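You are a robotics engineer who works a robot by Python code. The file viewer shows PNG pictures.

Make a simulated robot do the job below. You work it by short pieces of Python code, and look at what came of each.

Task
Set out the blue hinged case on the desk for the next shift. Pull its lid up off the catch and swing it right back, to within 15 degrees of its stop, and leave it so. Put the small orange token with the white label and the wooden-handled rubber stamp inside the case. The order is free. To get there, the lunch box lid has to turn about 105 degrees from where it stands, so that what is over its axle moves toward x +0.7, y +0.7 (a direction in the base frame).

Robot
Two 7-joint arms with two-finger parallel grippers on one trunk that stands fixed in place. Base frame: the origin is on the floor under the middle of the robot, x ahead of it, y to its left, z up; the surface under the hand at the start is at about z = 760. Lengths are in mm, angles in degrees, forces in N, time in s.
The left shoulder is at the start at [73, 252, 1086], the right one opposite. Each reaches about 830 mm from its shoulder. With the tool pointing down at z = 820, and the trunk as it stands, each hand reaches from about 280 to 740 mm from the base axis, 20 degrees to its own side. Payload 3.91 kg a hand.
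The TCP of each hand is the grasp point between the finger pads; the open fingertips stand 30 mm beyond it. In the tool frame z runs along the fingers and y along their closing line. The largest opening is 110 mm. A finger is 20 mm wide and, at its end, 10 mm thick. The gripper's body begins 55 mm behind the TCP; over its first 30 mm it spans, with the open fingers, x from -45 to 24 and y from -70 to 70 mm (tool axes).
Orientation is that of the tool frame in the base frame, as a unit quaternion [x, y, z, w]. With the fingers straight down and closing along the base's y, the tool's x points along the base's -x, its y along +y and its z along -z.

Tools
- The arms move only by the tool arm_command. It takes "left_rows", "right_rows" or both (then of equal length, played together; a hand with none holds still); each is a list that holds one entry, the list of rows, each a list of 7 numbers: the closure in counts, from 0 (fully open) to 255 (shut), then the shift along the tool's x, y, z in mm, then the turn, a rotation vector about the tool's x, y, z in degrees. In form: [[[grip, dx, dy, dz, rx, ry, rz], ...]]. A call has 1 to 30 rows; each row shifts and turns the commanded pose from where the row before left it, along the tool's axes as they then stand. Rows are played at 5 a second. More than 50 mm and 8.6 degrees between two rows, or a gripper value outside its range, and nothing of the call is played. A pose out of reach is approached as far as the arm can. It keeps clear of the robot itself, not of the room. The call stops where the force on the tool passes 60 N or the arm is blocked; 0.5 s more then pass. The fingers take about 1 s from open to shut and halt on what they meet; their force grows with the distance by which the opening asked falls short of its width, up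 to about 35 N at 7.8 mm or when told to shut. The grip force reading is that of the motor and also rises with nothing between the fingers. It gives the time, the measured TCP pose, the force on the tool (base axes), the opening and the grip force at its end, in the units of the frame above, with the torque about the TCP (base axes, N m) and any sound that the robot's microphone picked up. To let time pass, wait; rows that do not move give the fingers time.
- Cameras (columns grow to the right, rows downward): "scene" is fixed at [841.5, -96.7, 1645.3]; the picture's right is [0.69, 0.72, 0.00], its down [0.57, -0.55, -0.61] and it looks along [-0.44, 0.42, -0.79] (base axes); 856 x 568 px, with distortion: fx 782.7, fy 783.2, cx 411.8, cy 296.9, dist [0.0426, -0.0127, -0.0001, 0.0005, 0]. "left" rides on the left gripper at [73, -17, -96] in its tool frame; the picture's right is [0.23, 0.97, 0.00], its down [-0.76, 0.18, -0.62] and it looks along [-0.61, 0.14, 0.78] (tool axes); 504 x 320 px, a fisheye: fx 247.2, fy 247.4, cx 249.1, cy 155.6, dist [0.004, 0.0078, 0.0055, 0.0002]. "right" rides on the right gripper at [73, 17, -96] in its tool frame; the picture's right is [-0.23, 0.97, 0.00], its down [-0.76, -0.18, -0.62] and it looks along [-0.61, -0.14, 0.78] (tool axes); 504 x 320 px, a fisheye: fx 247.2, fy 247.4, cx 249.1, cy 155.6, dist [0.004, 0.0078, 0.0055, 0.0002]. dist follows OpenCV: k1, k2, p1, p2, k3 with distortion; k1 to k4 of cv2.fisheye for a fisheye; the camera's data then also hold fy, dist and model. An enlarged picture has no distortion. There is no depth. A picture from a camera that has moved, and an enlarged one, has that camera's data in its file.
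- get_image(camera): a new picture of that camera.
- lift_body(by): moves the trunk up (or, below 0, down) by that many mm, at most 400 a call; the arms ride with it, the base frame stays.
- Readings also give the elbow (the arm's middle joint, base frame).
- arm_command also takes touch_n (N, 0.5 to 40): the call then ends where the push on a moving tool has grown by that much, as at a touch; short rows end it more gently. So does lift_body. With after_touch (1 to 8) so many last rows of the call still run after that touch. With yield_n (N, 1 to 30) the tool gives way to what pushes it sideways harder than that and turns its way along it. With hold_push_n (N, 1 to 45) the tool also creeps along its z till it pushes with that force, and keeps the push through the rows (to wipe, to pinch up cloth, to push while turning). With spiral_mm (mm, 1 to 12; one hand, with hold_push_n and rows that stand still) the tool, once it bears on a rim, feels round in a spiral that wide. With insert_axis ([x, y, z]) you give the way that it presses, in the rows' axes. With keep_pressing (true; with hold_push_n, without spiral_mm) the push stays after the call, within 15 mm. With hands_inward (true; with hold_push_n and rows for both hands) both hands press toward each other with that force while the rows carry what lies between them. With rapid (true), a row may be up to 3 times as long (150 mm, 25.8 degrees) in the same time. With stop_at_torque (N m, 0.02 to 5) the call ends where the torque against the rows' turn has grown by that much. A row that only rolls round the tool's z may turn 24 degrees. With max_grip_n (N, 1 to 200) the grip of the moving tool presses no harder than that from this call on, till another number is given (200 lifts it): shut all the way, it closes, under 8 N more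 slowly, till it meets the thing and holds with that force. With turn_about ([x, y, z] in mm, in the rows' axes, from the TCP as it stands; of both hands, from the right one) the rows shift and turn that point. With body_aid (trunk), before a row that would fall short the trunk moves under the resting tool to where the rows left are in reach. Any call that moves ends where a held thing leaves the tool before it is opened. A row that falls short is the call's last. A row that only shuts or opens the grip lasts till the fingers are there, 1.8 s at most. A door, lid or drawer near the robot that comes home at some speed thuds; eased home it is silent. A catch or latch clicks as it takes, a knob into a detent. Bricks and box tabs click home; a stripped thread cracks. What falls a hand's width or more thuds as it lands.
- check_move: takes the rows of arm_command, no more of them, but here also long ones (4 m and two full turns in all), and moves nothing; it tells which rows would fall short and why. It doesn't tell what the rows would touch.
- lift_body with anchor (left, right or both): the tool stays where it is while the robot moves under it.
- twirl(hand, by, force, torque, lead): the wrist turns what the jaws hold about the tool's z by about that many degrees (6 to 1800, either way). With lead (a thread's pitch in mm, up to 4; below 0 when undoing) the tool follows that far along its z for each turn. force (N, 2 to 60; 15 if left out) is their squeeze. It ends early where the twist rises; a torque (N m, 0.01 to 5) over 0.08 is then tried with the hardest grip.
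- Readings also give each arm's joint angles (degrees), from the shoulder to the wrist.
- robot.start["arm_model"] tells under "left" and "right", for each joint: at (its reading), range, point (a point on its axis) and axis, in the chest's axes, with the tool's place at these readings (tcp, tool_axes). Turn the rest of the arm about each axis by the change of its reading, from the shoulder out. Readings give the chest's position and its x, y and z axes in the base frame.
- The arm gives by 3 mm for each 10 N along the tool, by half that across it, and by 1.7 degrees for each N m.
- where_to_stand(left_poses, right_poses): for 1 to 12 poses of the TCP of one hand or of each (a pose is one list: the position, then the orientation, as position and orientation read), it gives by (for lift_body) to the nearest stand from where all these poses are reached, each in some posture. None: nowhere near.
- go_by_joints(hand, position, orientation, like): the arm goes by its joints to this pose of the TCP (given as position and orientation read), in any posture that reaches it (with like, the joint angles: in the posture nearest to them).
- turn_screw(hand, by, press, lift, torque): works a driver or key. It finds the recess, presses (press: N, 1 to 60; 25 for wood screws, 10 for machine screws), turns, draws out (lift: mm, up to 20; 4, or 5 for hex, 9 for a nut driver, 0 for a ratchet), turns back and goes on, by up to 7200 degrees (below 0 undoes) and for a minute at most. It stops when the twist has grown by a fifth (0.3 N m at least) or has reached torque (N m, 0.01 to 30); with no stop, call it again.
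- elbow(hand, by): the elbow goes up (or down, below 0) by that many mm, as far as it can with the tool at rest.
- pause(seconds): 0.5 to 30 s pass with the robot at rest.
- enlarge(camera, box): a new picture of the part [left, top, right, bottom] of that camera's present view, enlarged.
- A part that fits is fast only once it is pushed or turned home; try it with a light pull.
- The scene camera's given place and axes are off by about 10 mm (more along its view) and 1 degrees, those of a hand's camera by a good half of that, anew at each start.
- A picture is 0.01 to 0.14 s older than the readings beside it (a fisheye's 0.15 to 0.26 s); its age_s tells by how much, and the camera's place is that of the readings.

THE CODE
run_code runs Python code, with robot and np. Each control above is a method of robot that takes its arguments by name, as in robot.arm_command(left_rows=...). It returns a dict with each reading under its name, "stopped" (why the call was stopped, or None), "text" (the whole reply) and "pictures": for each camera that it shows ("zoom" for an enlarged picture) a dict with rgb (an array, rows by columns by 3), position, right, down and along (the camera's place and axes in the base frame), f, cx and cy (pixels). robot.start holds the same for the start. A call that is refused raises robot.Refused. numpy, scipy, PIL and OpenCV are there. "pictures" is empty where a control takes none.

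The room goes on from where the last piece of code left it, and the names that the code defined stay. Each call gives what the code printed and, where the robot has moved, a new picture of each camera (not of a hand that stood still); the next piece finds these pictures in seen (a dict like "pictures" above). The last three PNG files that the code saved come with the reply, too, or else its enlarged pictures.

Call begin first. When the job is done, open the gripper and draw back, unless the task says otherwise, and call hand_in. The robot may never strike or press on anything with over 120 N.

Request:
begin()

```text
The code runs in /workdir/runs/start0.
time: 0.0
left_position: [404.3, 446.9, 1053.0]
left_orientation: [-0.001, 1.0, 0.0, 0.001]
left_ft_force: [0.0, -0.1, 0.4]
left_torque: [0.01, 0.03, -0.03]
left_opening: 110.0
left_finger_force: 0.1
left_joint angles: [18.1, 107.2, 28.7, 110.6, 111.2, -97.9, 28.3]
left_elbow: [122.4, 568.4, 1189.6]
right_position: [431.4, 29.9, 1176.8]
right_orientation: [0.0, 1.0, 0.0, 0.0]
right_ft_force: [0.3, 0.3, -1.2]
right_torque: [-0.02, -0.01, 0.02]
right_opening: 109.9
right_finger_force: 0.1
right_joint angles: [143.8, 2.9, -68.6, 78.3, -69.9, 115.2, -95.6]
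right_elbow: [375.0, -241.2, 1229.0]
trunk travel left (down, up): [-350.0, 164.0]
chest position: [56.1, -1.1, 1095.9]
chest axes: [[0.8595, 0.0, -0.5112], [0.0, 1.0, 0.0], [0.5112, 0.0, 0.8595]]
at 0 s; pictures: scene, right, left
```

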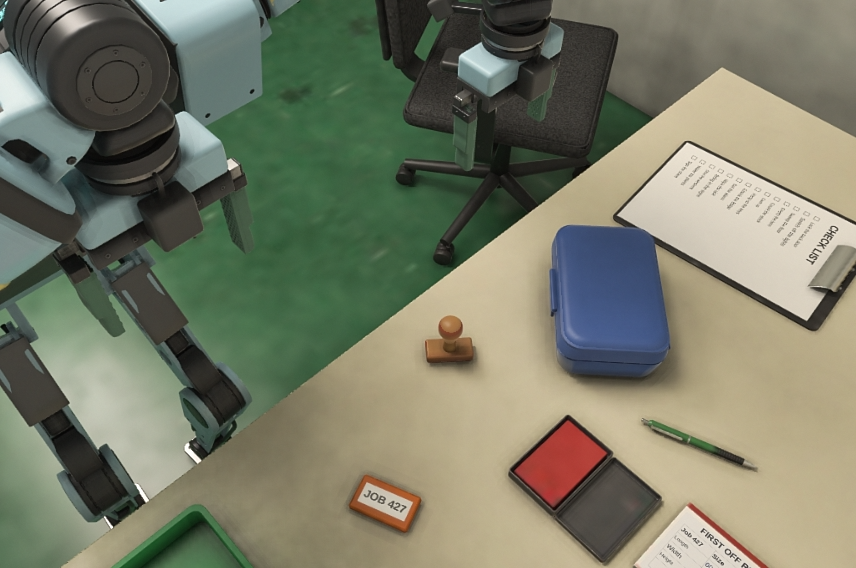

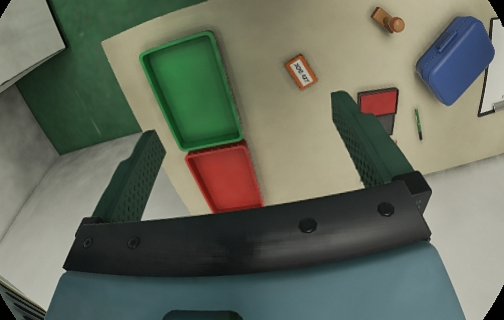

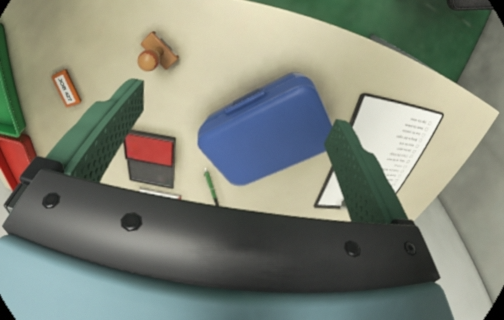

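```python
print(robot.start.keys())
for k,v in robot.start['pictures'].items():
    print(k,{a:(b if a!='rgb' else b.shape) for a,b in v.items()})
print(robot.start['arm_model'])
from PIL import Image
z1=robot.enlarge(camera='scene',box=[510,200,710,400])
z2=robot.enlarge(camera='scene',box=[400,295,500,385])
z3=robot.enlarge(camera='left',box=[180,50,350,200])
for k,v in z1['pictures'].items():
    print(k,{a:(b if a!='rgb' else b.shape) for a,b in v.items()})
```

```text
dict_keys(['stopped', 'text', 'time', 'left_position', 'left_orientation', 'left_ft_force', 'left_torque', 'left_opening', 'left_finger_force', 'left_joint angles', 'left_elbow', 'right_position', 'right_orientation', 'right_ft_force', 'right_torque', 'right_opening', 'right_finger_force', 'right_joint angles', 'right_elbow', 'trunk travel left (down, up)', 'chest position', 'chest axes', 'pictures', 'arm_model'])
scene {'position': array([ 841.5,  -96.7, 1645.3]), 'right': array([0.6917, 0.7222, 0.    ]), 'down': array([ 0.5729, -0.5487, -0.6089]), 'along': array([-0.4398,  0.4212, -0.7932]), 'f': 782.7, 'cx': 411.8, 'cy': 296.9, 'fy': 783.2, 'dist': array([ 0.0426, -0.0127, -0.0001,  0.0005,  0.    ]), 'model': 'radial', 'age_s': 0.07, 'rgb': (568, 856, 3)}
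right {'position': array([ 356.8,   45.8, 1272.3]), 'right': array([2.270e-01, 9.739e-01, 4.000e-04]), 'down': array([ 0.7615, -0.1778,  0.6233]), 'along': array([ 0.6071, -0.1412, -0.782 ]), 'f': 247.2, 'cx': 249.1, 'cy': 155.6, 'fy': 247.4, 'dist': array([0.004 , 0.0078, 0.0055, 0.0002]), 'model': 'fisheye', 'age_s': 0.206, 'rgb': (320, 504, 3)}
left {'position': array([ 330.8,  429.2, 1146.6]), 'right': array([-0.2281,  0.9737,  0.0011]), 'down': array([0.7612, 0.1777, 0.6238]), 'along': array([ 0.6071,  0.143 , -0.7816]), 'f': 247.2, 'cx': 249.1, 'cy': 155.6, 'fy': 247.4, 'dist': array([0.004 , 0.0078, 0.0055, 0.0002]), 'model': 'fisheye', 'age_s': 0.248, 'rgb': (320, 504, 3)}
{'left': {'at': [18.06, 107.15, 28.66, 110.63, 111.22, -97.86, 28.3], 'range': [[-66.0, 170.0], [-23.0, 147.0], [-147.0, 147.0], [2.0, 144.0], [-164.0, 164.0], [-115.0, 115.0], [-172.0, 172.0]], 'point': [[20.0, 182.0, 0.0], [20.0, 252.0, 0.0], [10.9, 347.4, 28.0], [10.3, 565.8, 114.5], [81.9, 545.0, 185.3], [224.0, 447.0, 303.0], [252.1, 447.0, 255.8]], 'axis': [[0.0, -1.0, 0.0], [0.9507, 0.0, 0.31], [0.0914, -0.9555, -0.2804], [0.7159, 0.2588, -0.6484], [-0.68, 0.469, -0.5636], [-0.4067, -0.8808, -0.2423], [-0.5114, -0.0003, 0.8593]], 'slides': [False, False, False, False, False, False, False], 'tcp': [321.1, 447.1, 139.8], 'tool_axes': [[-0.8593, -0.0007, -0.5114], [-0.0007, 1.0, -0.0001], [0.5114, 0.0003, -0.8593]]}, 'right': {'at': [143.8, 2.85, -68.63, 78.31, -69.93, 115.16, -95.63], 'range': [[-66.0, 170.0], [-23.0, 147.0], [-147.0, 147.0], [2.0, 144.0], [-164.0, 164.0], [-115.0, 115.0], [-172.0, 172.0]], 'point': [[20.0, -182.0, 0.0], [20.0, -252.0, 0.0], [78.9, -257.0, 80.5], [208.3, -240.6, 275.8], [213.4, -159.2, 338.3], [183.8, 29.0, 424.1], [211.9, 29.0, 376.8]], 'axis': [[0.0, -1.0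, 0.0], [0.8069, 0.0, -0.5907], [0.5899, -0.0497, 0.8059], [-0.7622, -0.3639, 0.5355], [-0.1416, 0.9008, 0.4106], [-0.8549, 0.0978, -0.5094], [0.5119, 0.0, -0.8591]], 'slides': [False, False, False, False, False, False, False], 'tcp': [281.1, 29.0, 260.8], 'tool_axes': [[-0.8591, -0.0002, -0.5119], [-0.0002, 1.0, -0.0001], [0.5119, 0.0, -0.8591]]}}
zoom {'position': array([ 841.5,  -96.7, 1645.3]), 'right': array([0.6917, 0.7222, 0.    ]), 'down': array([ 0.5729, -0.5487, -0.6089]), 'along': array([-0.4398,  0.4212, -0.7932]), 'f': 2229.8, 'cx': -133.8, 'cy': 275.4, 'age_s': 0.07, 'rgb': (569, 856, 3)}
at 0 s; pictures: 002_zoom.png, 003_zoom.png, 004_zoom.png
```

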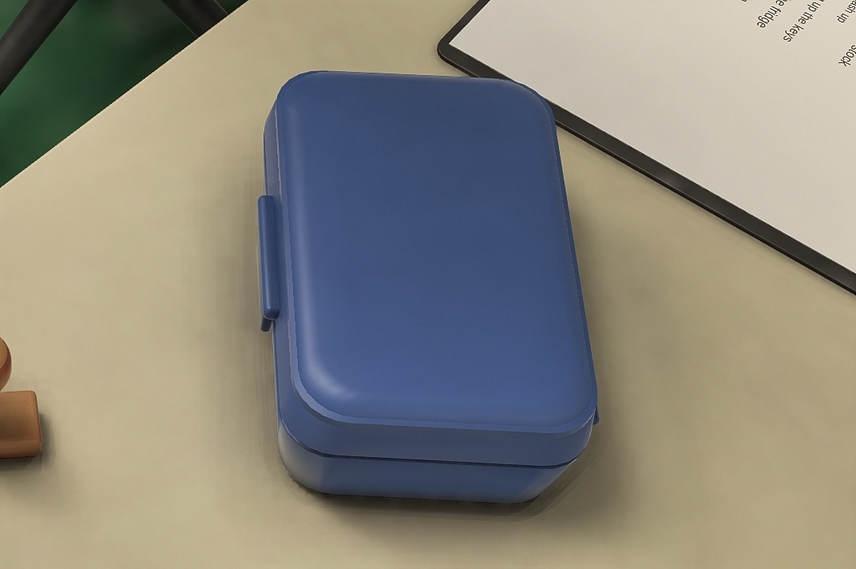

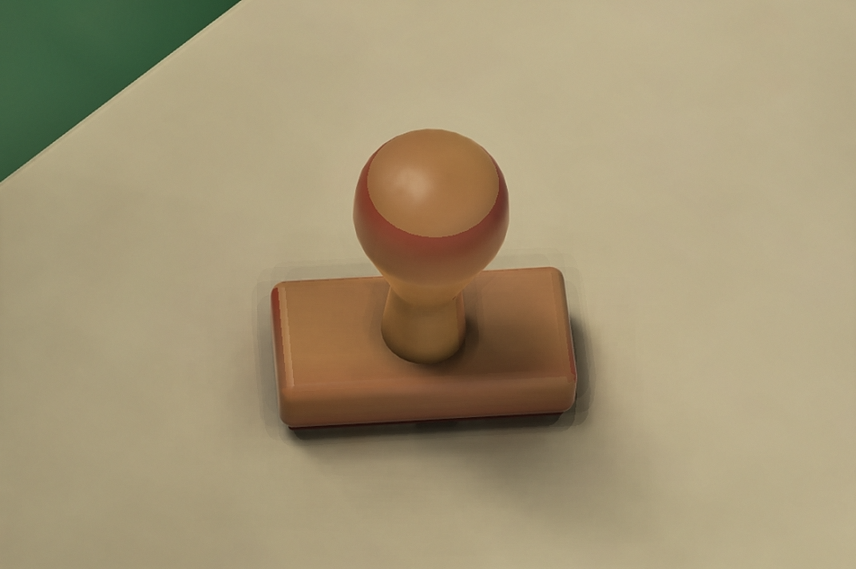

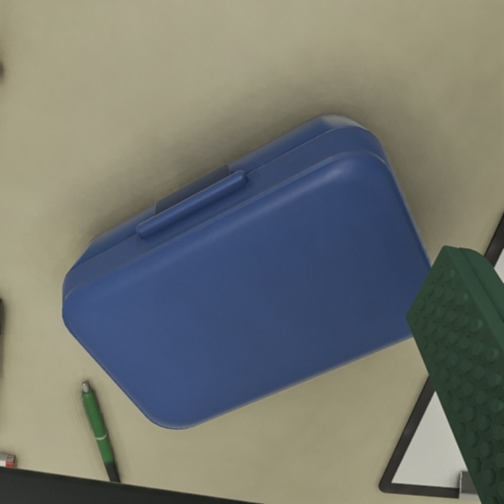

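```python
import cv2
from scipy.spatial.transform import Rotation as Rot
np.set_printoptions(precision=1,suppress=True)
def ray(p,u,v):
    fx=p['f']; fy=p.get('fy',fx)
    K=np.array([[fx,0,p['cx']],[0,fy,p['cy']],[0,0,1.]])
    pt=np.array([[[u,v]]],float)
    m=p.get('model')
    if m=='fisheye':
        x,y=cv2.fisheye.undistortPoints(pt,K,np.array(p['dist'],float)).ravel()
    elif m=='radial':
        x,y=cv2.undistortPoints(pt,K,np.array(p['dist'],float)).ravel()
    else:
        x=(u-p['cx'])/fx;y=(v-p['cy'])/fy
    d=x*np.array(p['right'])+y*np.array(p['down'])+np.array(p['along'])
    return np.array(p['position'],float),d/np.linalg.norm(d)
def onz(p,u,v,z):
    o,d=ray(p,u,v); return o+d*(z-o[2])/d[2]
def proj(p,P):
    P=np.atleast_2d(P).astype(float)-p['position']
    C=np.stack([P@p['right'],P@p['down'],P@p['along']],1)
    fx=p['f']; fy=p.get('fy',fx)
    K=np.array([[fx,0,p['cx']],[0,fy,p['cy']],[0,0,1.]])
    m=p.get('model')
    if m=='fisheye':
        return cv2.fisheye.projectPoints(C[None],np.zeros(3),np.zeros(3),K,np.array(p['dist'],float))[0].reshape(-1,2)
    if m=='radial':
        return cv2.projectPoints(C,np.zeros(3),np.zeros(3),K,np.array(p['dist'],float))[0].reshape(-1,2)
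    return np.stack([C[:,0]/C[:,2]*fx+p['cx'],C[:,1]/C[:,2]*fy+p['cy']],1)
def tri(obs):
    A=np.zeros((3,3));b=np.zeros(3);rs=[]
    for p,u,v in obs:
        o,d=ray(p,u,v);M=np.eye(3)-np.outer(d,d);A+=M;b+=M@o;rs.append((o,M))
    X=np.linalg.solve(A,b)
    return X,[round(float(np.linalg.norm(M@(X-o))),1) for o,M in rs]
S0=robot.start['pictures']
Z1=z1['pictures']['zoom'];Z2=z2['pictures']['zoom'];Z3=z3['pictures']['zoom']
print('tab a',tri([(Z1,272,316),(Z3,140,233)]))
print('tab b',tri([(Z1,265,198),(Z3,244,175)]))
print('pen tip',tri([(S0['scene'],642,419),(Z3,85,382)]))
print('knob',tri([(S0['scene'],450,327),(S0['left'],148,61),(S0['right'],397,24)]))
print('token',tri([(S0['scene'],385,501),(S0['left'],66,87),(S0['right'],301,72)]))
for n,(u,v) in dict(edge1=(722,68),edge2=(250,420),clip1=(614,217),clip2=(815,330),clip3=(687,141),pen1=(642,419),pen2=(757,469),pad=(568,415)).items():
    print(n,onz(S0['scene'],u,v,760))
for u,v in [(280,75),(550,85),(595,425),(298,420)]:
    print(onz(Z1,u,v,825))
```

```text
tab a (array([523.6, 448. , 817.9]), [13.6, 13.6])
tab b (array([476.5, 497.3, 819.2]), [14.8, 14.8])
pen tip (array([689.5, 430. , 768.5]), [13.5, 13.5])
knob (array([454.2, 321.4, 829.8]), [16.1, 9.2, 9.1])
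token (array([546.8, 122.8, 772.8]), [14.7, 10.0, 8.6])
edge1 [ 362.  1142.1  760. ]
edge2 [350.7  88.8 760. ]
clip1 [454.1 705.8 760. ]
clip2 [772.9 731.9 760. ]
clip3 [431.5 932.  760. ]
pen1 [693.4 449.2 760. ]
pen2 [829.  493.5 760. ]
pad [625.4 386.  760. ]
[438.4 574.8 825. ]
[535.4 666.4 825. ]
[669.1 513.5 825. ]
[576.8 421.  825. ]
at 0 s; pictures: none, as the robot has not moved
```

```python
ST={'last':robot.start,'grip':{'left':0,'right':0}}
def upd(r):
    if 'left_position' in r and 'right_position' in r: ST['last']=r
    else: ST['last']={**ST['last'],**r}
    return r
def pose(h):
    r=ST['last'];return np.array(r[h+'_position'],float),Rot.from_quat(r[h+'_orientation'])
def brief(r,h):
    p=np.array(r[h+'_position']);R=Rot.from_quat(r[h+'_orientation']).as_matrix()
    print(h,'t',r['time'],'p',p,'x',np.round(R[:,0],3).tolist(),'z',np.round(R[:,2],3).tolist(),'F',r[h+'_ft_force'],'T',r[h+'_torque'],'open',r[h+'_opening'],'gf',r[h+'_finger_force'],'stop',r['stopped'])
def mkrows(p0,R0,targets,grip,step=30,astep=7):
    rows=[];p=p0.copy();R=R0
    for (p1,R1) in targets:
        p1=np.array(p1,float)
        rv=(R.inv()*R1).as_rotvec()
        n=max(1,int(np.ceil(max(np.linalg.norm(p1-p)/step,np.degrees(np.linalg.norm(rv))/astep))))
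        d=(p1-p)/n
        for i in range(n):
            rows.append([grip]+list(map(float,R.inv().apply(d)))+list(map(float,np.degrees(rv/n))))
            R=R*Rot.from_rotvec(rv/n)
        p=p1
    return rows
def move(h,targets,grip=None,step=30,astep=7,quiet=False,**kw):
    if grip is None: grip=ST['grip'][h]
    ST['grip'][h]=grip
    p0,R0=pose(h)
    rows=mkrows(p0,R0,targets,grip,step,astep)
    for i in range(0,len(rows),30):
        r=upd(robot.arm_command(**{h+'_rows':[rows[i:i+30]]},**kw))
        if r['stopped']: break
    if not quiet: brief(r,h)
    return r
def check(h,targets):
    p0,R0=pose(h)
    rows=mkrows(p0,R0,targets,ST['grip'][h],400,60)
    r=robot.check_move(**{h+'_rows':[rows]})
    print(r['text']);return r
def ori(yaw,pitch=0,roll=0):
    # yaw about base z from the start attitude; pitch>0 swings fingers forward (away from the hand camera's side)
    return Rot.from_euler('z',yaw,degrees=True)*Rot.from_euler('y',-pitch,degrees=True)*Rot.from_euler('x',roll,degrees=True)*Rot.from_quat([0,1,0,0])
print(ori(45,30).as_matrix().round(2).tolist())
check('left',[([440,410,1000],ori(45,0))])
check('left',[([440,410,1000],ori(45,0)),([430,400,900],ori(45,0))])
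check('left',[([440,410,1000],ori(45,0)),([430,400,880],ori(45,40))])
```

```text
[[-0.61, -0.71, 0.35], [-0.61, 0.71, 0.35], [-0.5, 0.0, -0.87]]
every row is in reach
every row is in reach
every row is in reach
at 0 s; pictures: scene
```

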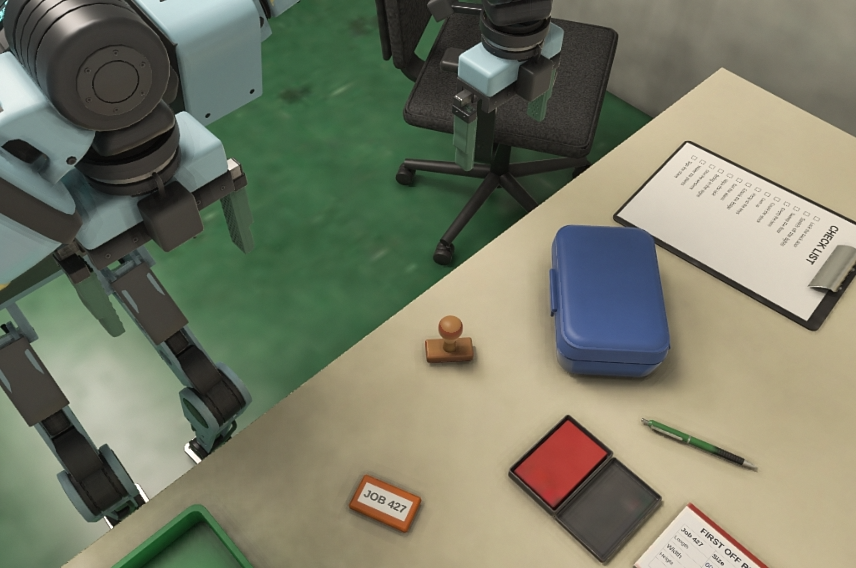

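```python
VIEWS=[]
def snap(h,box=None,name=None):
    r=robot.get_image(camera=h); upd(r) if h+'_position' in r else None
    p=dict(r['pictures'][h]); 
    if h!='scene': p['tcp']=pose(h)
    p['hand']=h
    VIEWS.append(p)
    return p
def zoom(h,box):
    r=robot.enlarge(camera=h,box=[int(b) for b in box]);p=dict(r['pictures']['zoom'])
    if h!='scene': p['tcp']=pose(h)
    p['hand']=h
    return p
move('left',[([470,440,980],ori(45,0))])
robot.pause(seconds=0.5)
A=snap('left')
print(A['position'],proj(A,[[500,472,818],[555,535,825]]))
Az=zoom('left',[130,0,370,200])
```

```text
left t 1.9 p [468.8 440.9 978.6] x [-0.708, -0.706, 0.0] z [-0.003, 0.003, -1.0] F [-0.7, -0.4, -0.2] T [0.0, -0.02, 0.02] open 110.0 gf 0.1 stop None
[ 428.7  376.5 1073.9] [[239.5  97.5]
 [230.5 158.3]]
at 2 s; pictures: scene, left, 012_zoom.png
```

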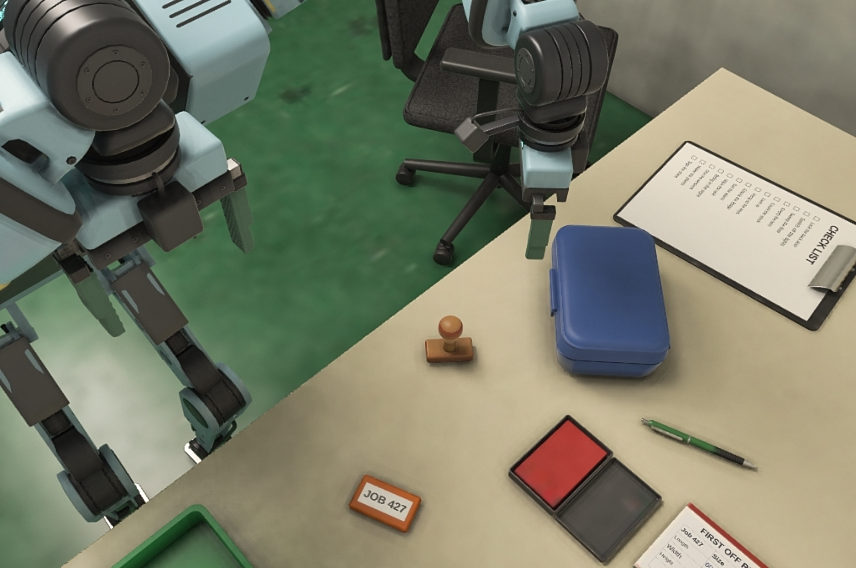

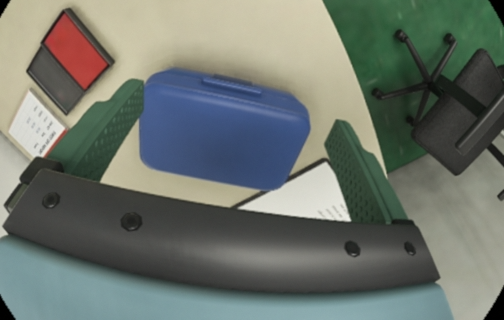

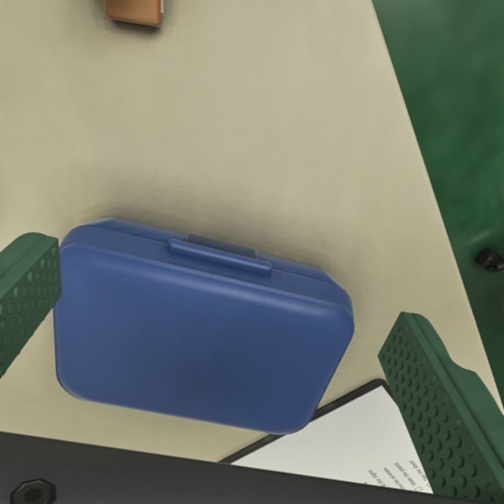

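```python
move('left',[([425,435,950],ori(45,20)),([425,435,870],ori(45,35))])
robot.pause(seconds=0.5)
B=snap('left')
uv=proj(B,[[500,472,818]])[0];print(uv)
Bz=zoom('left',[uv[0]-130,uv[1]-110,uv[0]+170,uv[1]+100])
Bz2=zoom('left',[uv[0]-60,uv[1]-60,uv[0]+60,uv[1]+40])
```

```text
left t 4.1 p [426.  435.2 869. ] x [-0.575, -0.583, -0.574] z [0.408, 0.404, -0.819] F [-0.6, 0.5, -0.3] T [0.03, -0.02, 0.01] open 110.0 gf 0.0 stop None
[209.4 116.3]
at 5 s; pictures: scene, left, 017_zoom.png, 018_zoom.png
```

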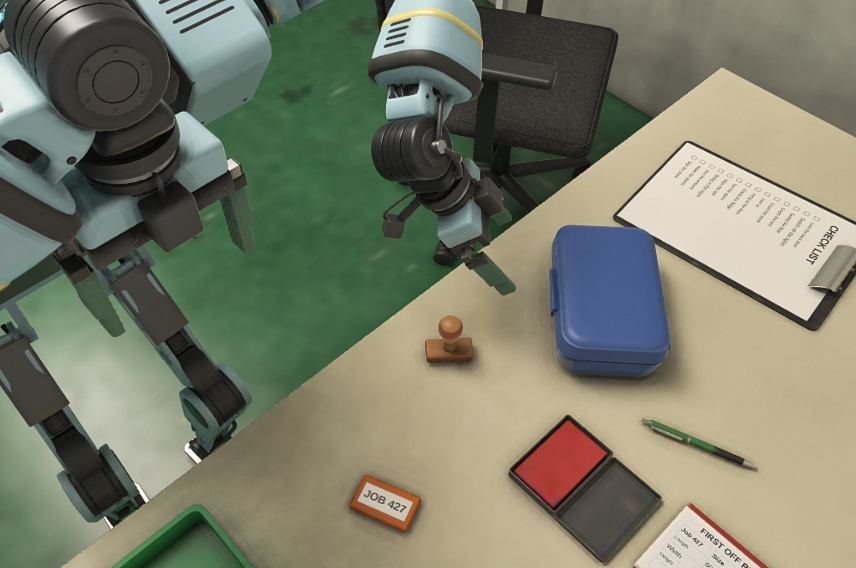

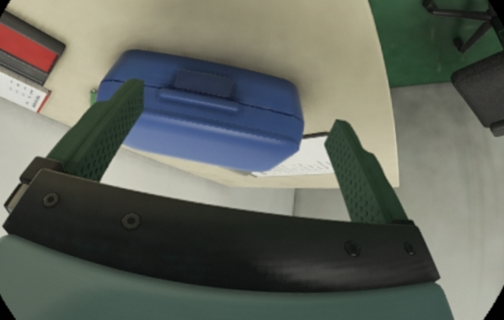

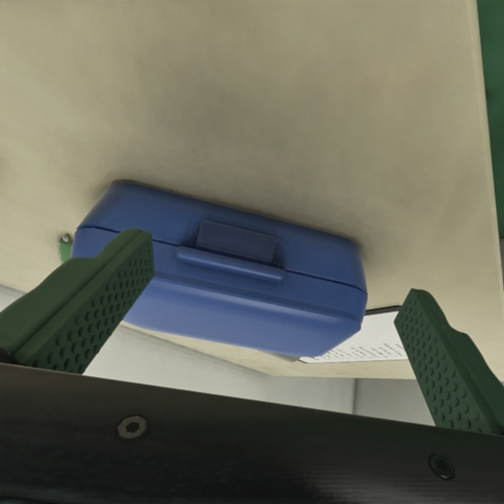

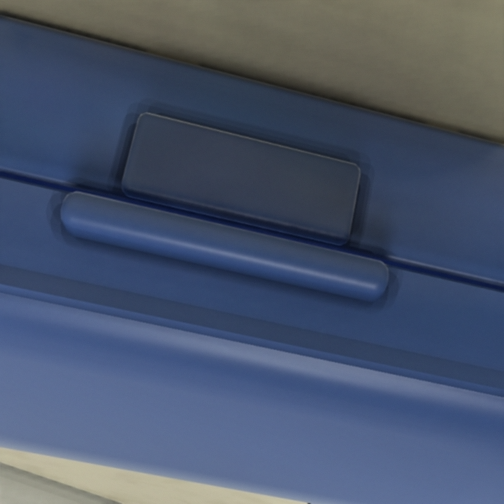

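```python
def zat(h,P,half):
    p=snap(h);uv=proj(p,[P])[0]
    l=int(np.clip(uv[0]-half,0,p['rgb'].shape[1]-2*half));t=int(np.clip(uv[1]-half,0,p['rgb'].shape[0]-2*half))
    return zoom(h,[l,t,l+2*half,t+2*half])
check('left',[([425,435,930],ori(45,20)),([480,490,910],ori(-45,10))])
move('left',[([425,435,930],ori(45,20)),([450,520,900],ori(-45,10))])
robot.pause(seconds=0.5)
Cz=zat('left',[500,472,810],60)
Cz2=zat('left',[530,500,810],120)
```

```text
every row is in reach
left t 8.2 p [450.  518.3 901.4] x [-0.692, 0.7, -0.174] z [0.12, -0.126, -0.985] F [-1.1, -0.5, 0.5] T [-0.01, -0.01, 0.0] open 110.0 gf 0.1 stop None
at 9 s; pictures: scene, left, 024_zoom.png, 026_zoom.png
```

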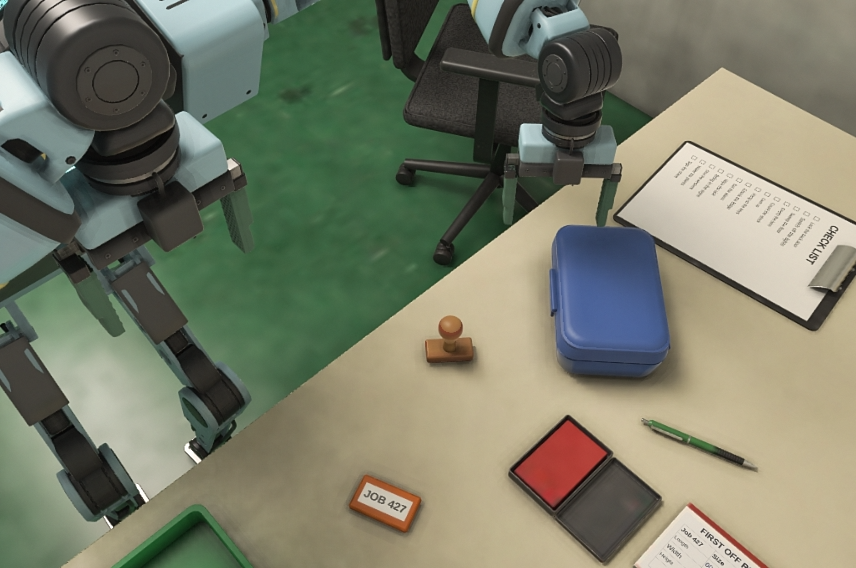

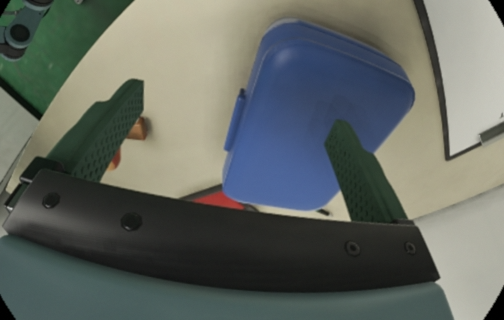

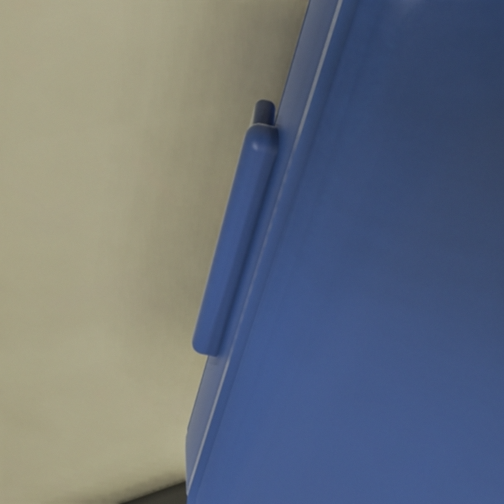

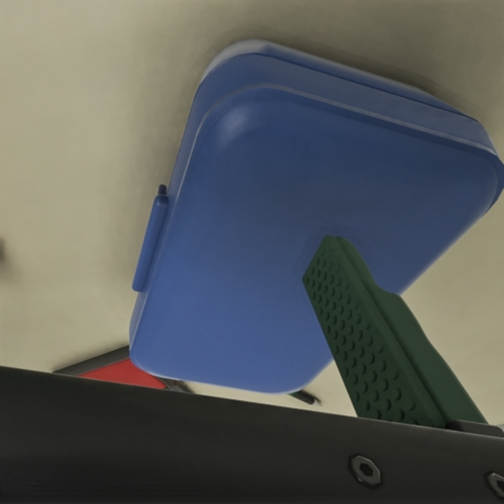

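```python
print(ST['last']['left_joint angles'])
check('left',[([450,500,950],ori(-45,10)),([540,220,930],ori(-60,0))])
check('left',[([450,500,950],ori(-45,10)),([540,220,930],ori(-60,0)),([540,220,930],ori(0,0))])
print(pose('right'), ST['last']['right_elbow'])
check('right',[([400,-250,1100],ori(0,0))])
r=robot.where_to_stand(right_poses=[[620,440,800,*ori(45,0).as_quat().tolist()]]);print(r['text'])
r=robot.where_to_stand(right_poses=[[560,420,800,*ori(80,60).as_quat().tolist()]]);print(r['text'])
```

```text
[9.5, 101.9, 10.6, 99.8, 105.3, -69.5, -35.0]
every row is in reach
every row is in reach
(array([ 431.2,   29.9, 1176.9]), Rotation.from_matrix(array([[-1.,  0.,  0.],
                            [ 0.,  1.,  0.],
                            [-0.,  0., -1.]]))) [373.2, -243.1, 1230.8]
every row is in reach
by: None
by: None
at 9 s; pictures: scene
```

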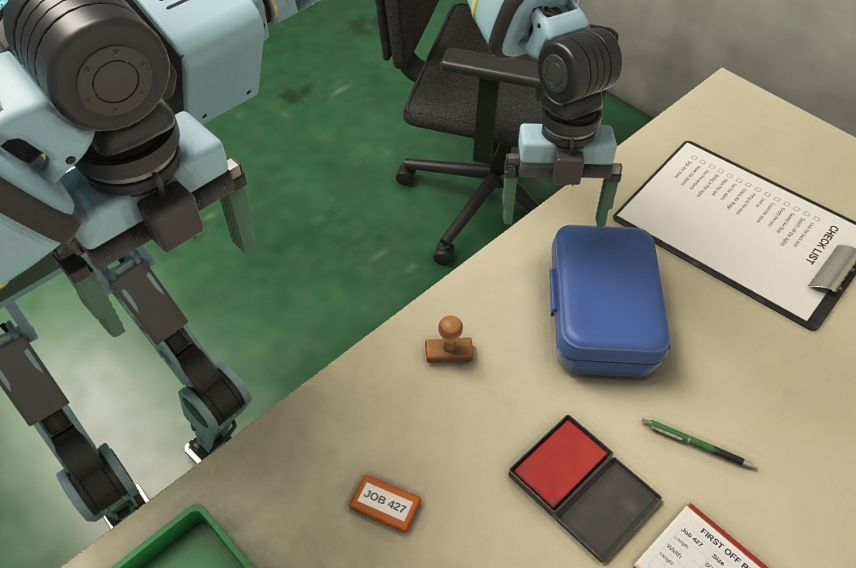

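```python
move('right',[([400,-250,1130],ori(0,0))])
CAL=[]
move('left',[([450,500,950],ori(-45,10)),([590,200,930],ori(-60,0))])
robot.pause(seconds=0.5)
CAL.append(zat('left',[590,230,765],150))
move('left',[([620,270,930],ori(10,0))])
robot.pause(seconds=0.5)
CAL.append(zat('left',[590,230,765],150))
move('left',[([600,330,950],ori(80,0))])
robot.pause(seconds=0.5)
CAL.append(zat('left',[590,260,765],150))
```

```text
right t 11.1 p [ 399.6 -251.2 1128.3] x [-1.0, -0.002, -0.002] z [0.002, 0.0, -1.0] F [1.0, 0.5, 0.0] T [-0.03, -0.01, 0.01] open 109.9 gf 0.0 stop None
left t 14.6 p [591.2 201.7 931.2] x [-0.502, 0.865, 0.002] z [-0.004, 0.0, -1.0] F [0.2, 1.0, 0.0] T [0.0, 0.0, 0.0] open 110.0 gf 0.0 stop None
left t 17.6 p [618.2 269.  929.3] x [-0.985, -0.173, -0.005] z [0.003, 0.006, -1.0] F [0.1, -0.1, -0.1] T [0.06, -0.02, -0.01] open 110.0 gf 0.2 stop None
left t 20.6 p [600.8 331.2 948.5] x [-0.17, -0.985, 0.01] z [-0.002, -0.01, -1.0] F [0.3, -0.1, 0.2] T [0.01, 0.0, -0.02] open 110.0 gf 0.0 stop None
at 21 s; pictures: scene, right, left, 038_zoom.png, 042_zoom.png, 046_zoom.png
```

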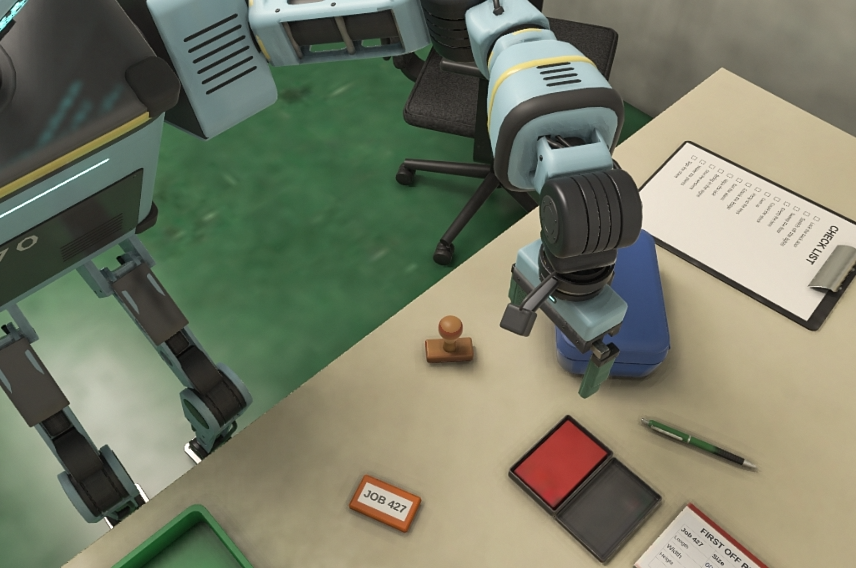

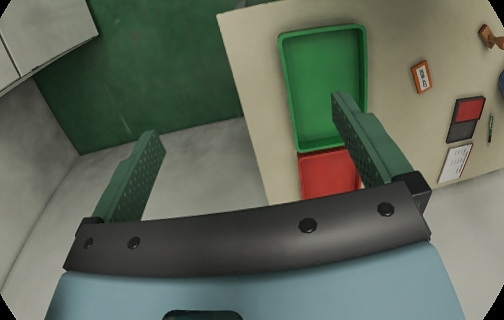

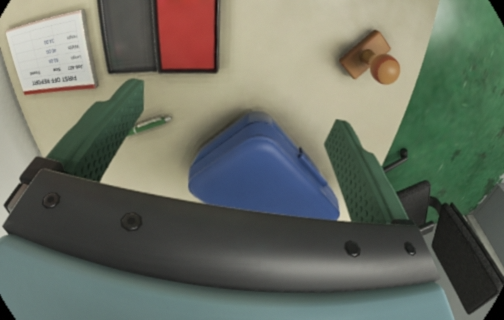

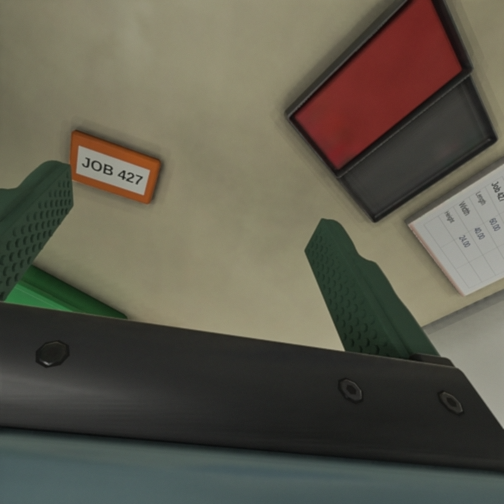

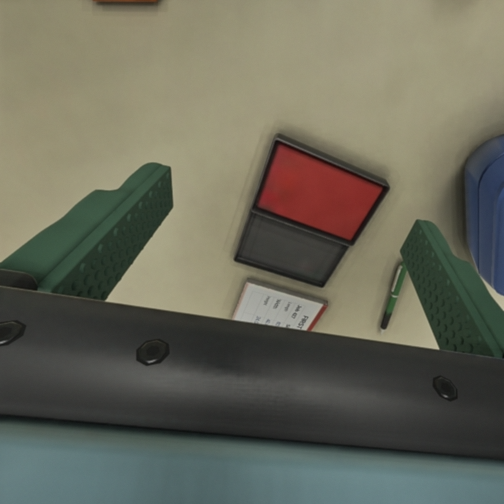

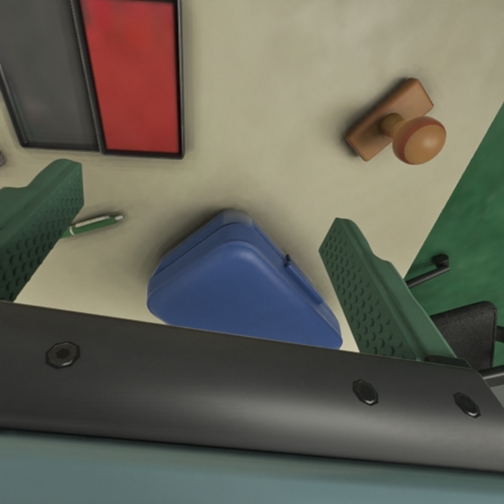

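```python
Sp=zoom('scene',[490,400,680,570])
St=zoom('scene',[335,460,435,545])
def up(p,box,k=4,name='a.png',grid=20):
    l,t,r,b=box
    im=cv2.resize(p['rgb'][t:b,l:r],None,fx=k,fy=k,interpolation=cv2.INTER_CUBIC)
    return im
Sc=zoom('scene',[590,130,856,340])
```

```text
Traceback (most recent call last):
  File "code9", line 2, in <module>
    Sp=zoom('scene',[490,400,680,570])
  File "code4", line 11, in zoom
    r=robot.enlarge(camera=h,box=[int(b) for b in box]);p=dict(r['pictures']['zoom'])
Refused: 570 is not a number from 0 to 568
at 21 s; pictures: none, as the robot has not moved
```

```python
Sp=zoom('scene',[490,400,680,566])
St=zoom('scene',[335,460,435,545])
Ss=zoom('scene',[400,295,500,385])
```

```text
at 21 s; pictures: 048_zoom.png, 049_zoom.png, 050_zoom.png
```

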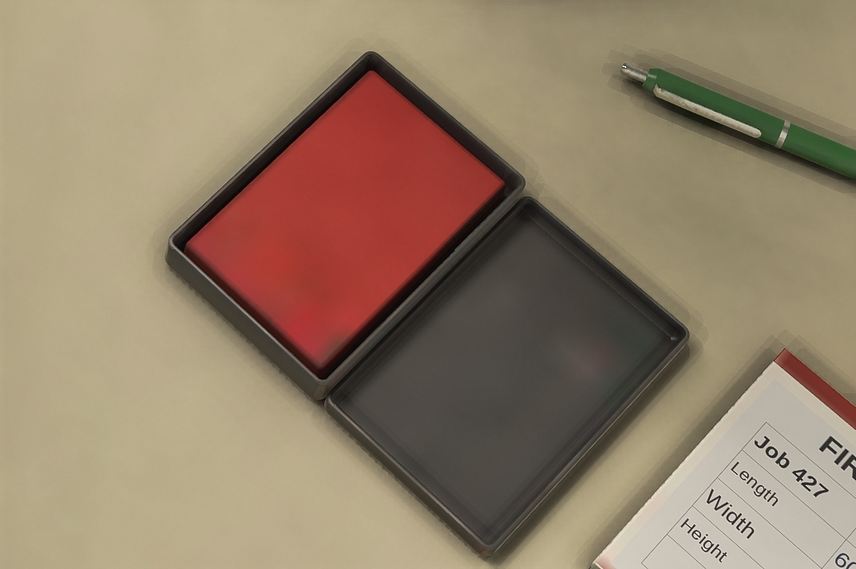

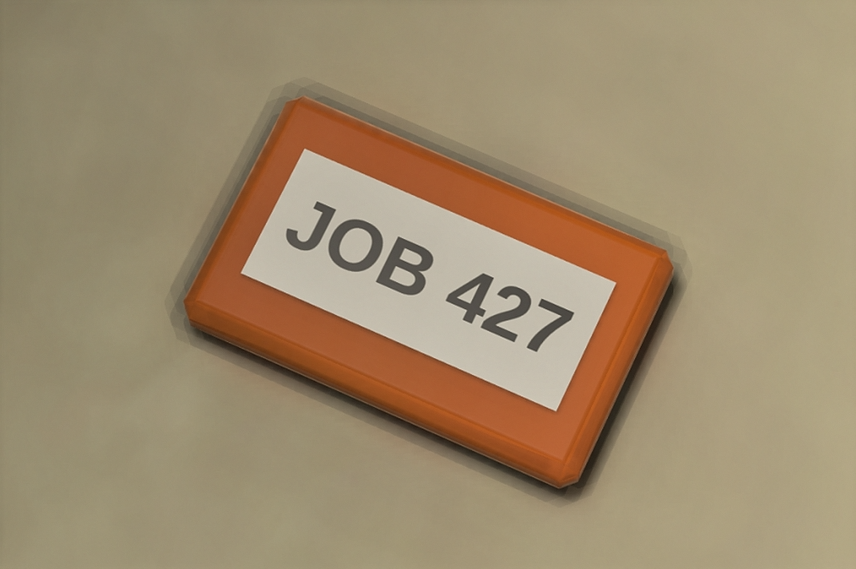

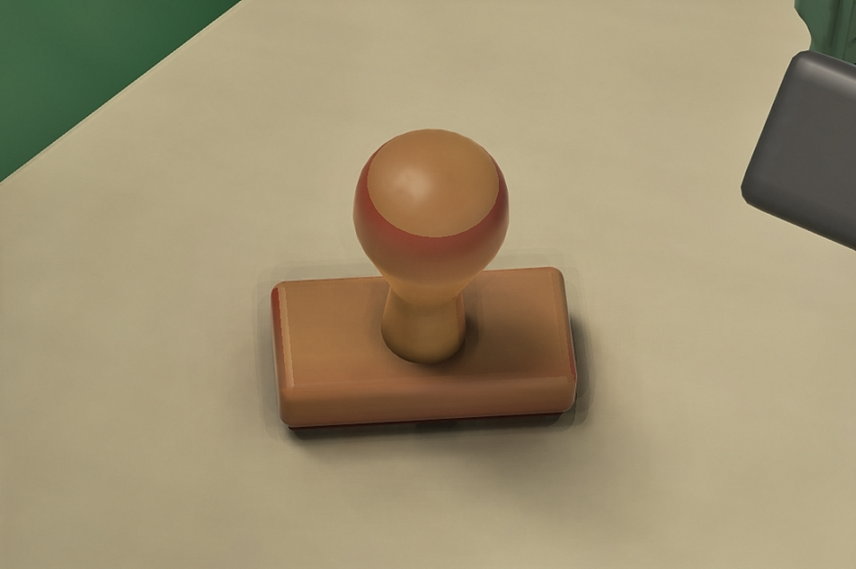

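```python
from scipy.optimize import least_squares
L0=dict(S0['left']);L0['hand']='left';L0['tcp']=(np.array(robot.start['left_position']),Rot.from_quat(robot.start['left_orientation']))
Z3['hand']='left';Z3['tcp']=L0['tcp']
for p in (Z1,Z2,S0['scene']): p['hand']='scene'
OBS={
'R1':[(Sp,374,70),(CAL[1],383,188),(CAL[2],178,152),(A,108,63),(L0,173,141)],
'R2':[(Sp,505,184),(CAL[0],463,68),(CAL[1],350,239),(CAL[2],107,149),(A,84,87),(L0,171,165)],
'R3':[(Sp,321,371),(CAL[0],338,169),(CAL[1],257,206),(A,45,42)],
'R4':[(Sp,186,246),(CAL[0],293,117),(CAL[1],279,143),(A,66,13)],
'L1':[(St,304,149),(CAL[0],79,146)],'L2':[(St,616,282),(CAL[0],150,170)],'L3':[(St,557,411),(CAL[0],143,195)],'L4':[(St,241,274),(CAL[0],76,173)],
'pen':[(Sp,623,68),(CAL[2],123,217),(Z3,85,382),(Bz,65,238)],
'knob':[(Ss,431,207),(CAL[2],419,140),(L0,148,61)],
'pa':[(Bz2,139,112),(Z3,156,202),(Az,188,234),(Z1,262,330)],
'pb':[(Bz2,362,164),(Z3,229,165),(Az,256,250),(Cz,256,100)],
'clip':[(S0['scene'],613,217),(Az,384,378),(L0,362,93)],
}
def corr(p,par):
    q=dict(p)
    if p['hand']=='scene':
        dR=Rot.from_rotvec(np.radians(par[9:12]));q['position']=np.array(p['position'])+par[6:9]
    else:
        Rt=p['tcp'][1]
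        dR=Rot.from_rotvec(Rt.apply(np.radians(par[3:6])));q['position']=np.array(p['position'])+Rt.apply(par[0:3])
    for k in ('right','down','along'): q[k]=dR.apply(p[k])
    return q
def solve(OBS):
    names=list(OBS)
    X0=np.array([tri(OBS[n])[0] for n in names])
    def res(v):
        par=v[:12];X=v[12:].reshape(-1,3);out=[]
        for n,P in zip(names,X):
            for p,u,w in OBS[n]:
                q=corr(p,par);o,d=ray(q,u,w);e=P-o;dist=np.linalg.norm(e)
                sig=np.hypot(dist/p['f']*1.0,0.5)
                out+=list((e-d*(e@d))/sig)
        out+=list(par/np.array([4,4,4,.5,.5,.5,8,8,8,.8,.8,.8]))
        return np.array(out)
    s=least_squares(res,np.r_[np.zeros(12),X0.ravel()],loss='soft_l1')
    cov=np.linalg.inv(s.jac.T@s.jac)
    print('par',np.round(s.x[:12],2).tolist());print('sd',np.round(np.sqrt(np.diag(cov))[:12],2).tolist())
    for n in names: print(n,*tri([(corr(p,s.x[:12]),u,w) for p,u,w in OBS[n]]))
    return s.x[:12]
PAR=solve(OBS)
C=lambda p:corr(p,PAR)
```

```text
par [-4.86, 7.2, 6.5, -0.02, -0.89, 0.05, -1.69, -0.72, -4.3, -0.69, -0.36, 0.84]
sd [1.3, 1.15, 2.29, 0.21, 0.23, 0.17, 6.68, 5.1, 5.97, 0.33, 0.39, 0.23]
R1 [632.4 354.8 769.2] [1.0, 0.3, 1.5, 1.9, 0.9]
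R2 [692.7 353.4 771.8] [0.9, 1.4, 1.3, 2.8, 2.9, 0.4]
R3 [693.8 255.6 769.4] [0.4, 0.7, 0.3, 0.8]
R4 [632.4 255.6 768.7] [0.5, 1.1, 0.7, 0.4]
L1 [522.7 119.5 766.7] [0.2, 0.2]
L2 [577.7 143.1 766.3] [0.2, 0.2]
L3 [587.4 119.8 766.7] [0.3, 0.3]
L4 [532.2  96.5 766.6] [0.1, 0.1]
pen [692.8 426.1 765.1] [1.3, 1.1, 1.4, 1.0]
knob [458.4 320.5 820.8] [0.8, 0.2, 0.5]
pa [518.9 450.9 783.3] [0.3, 0.1, 0.2, 0.2]
pb [485.2 486.5 783.5] [0.7, 1.3, 0.7, 0.6]
clip [452.8 669.8 761.8] [1.7, 1.9, 1.5]
at 21 s; pictures: none, as the robot has not moved
```

```python
def draw(p,pts,lines=(),name='o.png',k=2,box=None):
    q=C(p);im=cv2.resize(p['rgb'],None,fx=k,fy=k,interpolation=cv2.INTER_CUBIC).copy()
    for P in pts:
        u,v=proj(q,[P])[0];cv2.circle(im,(int(round((u+.5)*k-.5)),int(round((v+.5)*k-.5))),2,(255,0,0),-1)
    for L in lines:
        uv=proj(q,np.array(L));cv2.polylines(im,[np.round((uv+.5)*k-.5).astype(np.int32)],False,(255,255,0),1,cv2.LINE_AA)
    if box: im=im[box[1]*k:box[3]*k,box[0]*k:box[2]*k]
    Image.fromarray(im).save(name)
p=CAL[2];t,R=p['tcp']
pts=[t+R.apply([x,y,30]) for x in(-10,10) for y in(-65,-55,55,65)]
lines=[[t+R.apply([x,y,z]) for z in (30,-20)] for x in(-10,10) for y in(-55,55)]
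draw(p,pts,lines,'o1.png')
print('tab a',tri([(C(Bz2),62,212),(C(Az),168,244),(C(Z3),137,231),(C(Z1),272,321)]))
print('tab b',tri([(C(Bz2),388,281),(C(Az),271,269),(C(Z3),247,175),(C(Cz),258,135)]))
```

```text
tab a (array([526.6, 443.2, 808.7]), [1.8, 1.1, 0.7, 1.7])
tab b (array([477.9, 493.6, 810.4]), [0.5, 0.6, 0.8, 0.7])
at 21 s; pictures: o1.png
```

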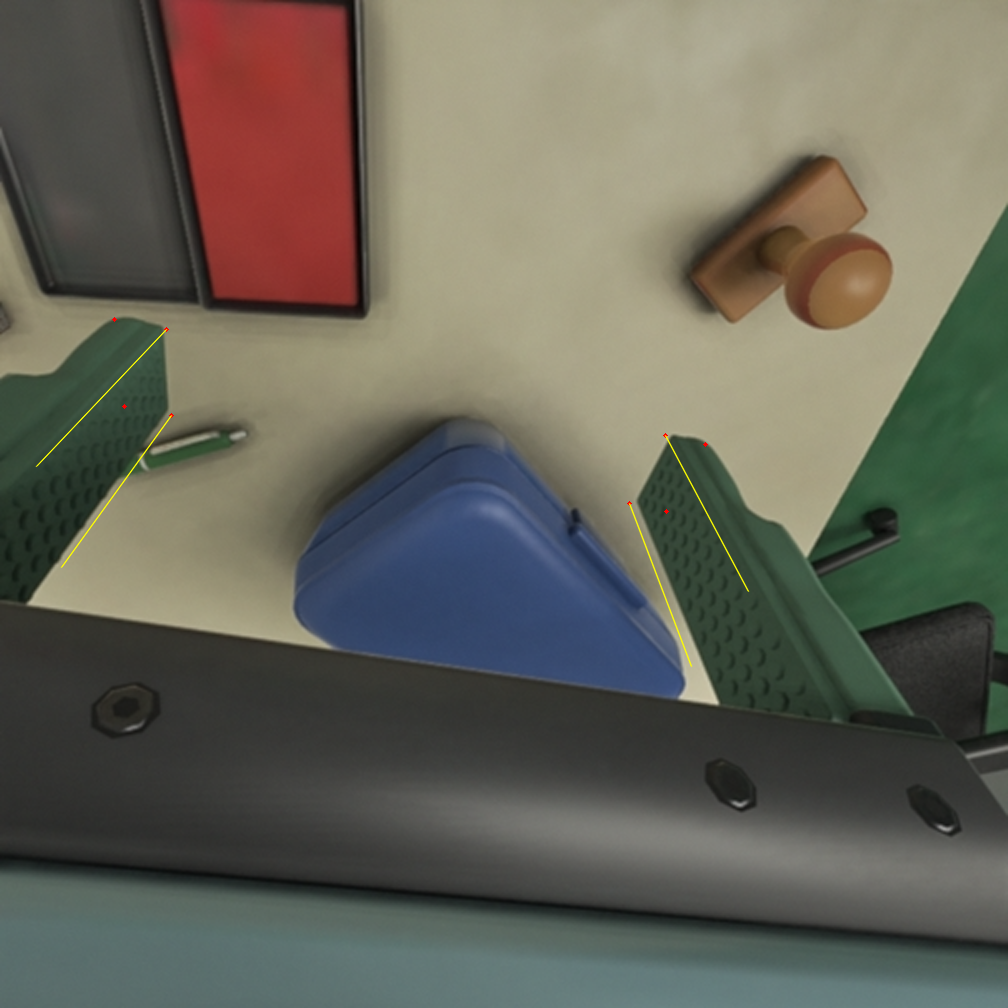

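```python
YAW=44.0
U=np.array([np.cos(np.radians(YAW)),np.sin(np.radians(YAW)),0]);V=np.array([-U[1],U[0],0]);Zv=np.array([0,0,1.])
O=np.array([502.3,468.4,0])
W=lambda u,v,z:O+u*U+v*V+z*Zv
loc=lambda P:np.array([(np.array(P)-O)@U,(np.array(P)-O)@V,P[2]])
def rrect(u0,u1,hl,r,z,v0=0):
    pts=[]
    for (cu,cv,a0) in [(u1-r,hl-r,0),(u0+r,hl-r,90),(u0+r,-hl+r,180),(u1-r,-hl+r,270)]:
        for a in np.radians(np.linspace(a0,a0+90,8)): pts.append(W(cu+r*np.cos(a),v0+cv+r*np.sin(a),z))
    return pts+pts[:1]
for n,P in dict(pa=[518.9,450.9,783.3],pb=[485.2,486.5,783.5]).items(): print(n,loc(P))
lines=[rrect(7,140,100,25,804),rrect(9,138,98,25,825),rrect(10,137,97,25,760),[W(-2,-35,810),W(-2,35,810)]]
draw(Z1,[],lines,'o1.png',k=1)
draw(Bz,[],lines,'o2.png')
draw(Cz2,[],lines,'o3.png')
```

```text
pa [ -0.2 -24.1 783.3]
pb [  0.3  24.9 783.5]
at 21 s; pictures: o1.png, o2.png, o3.png
```

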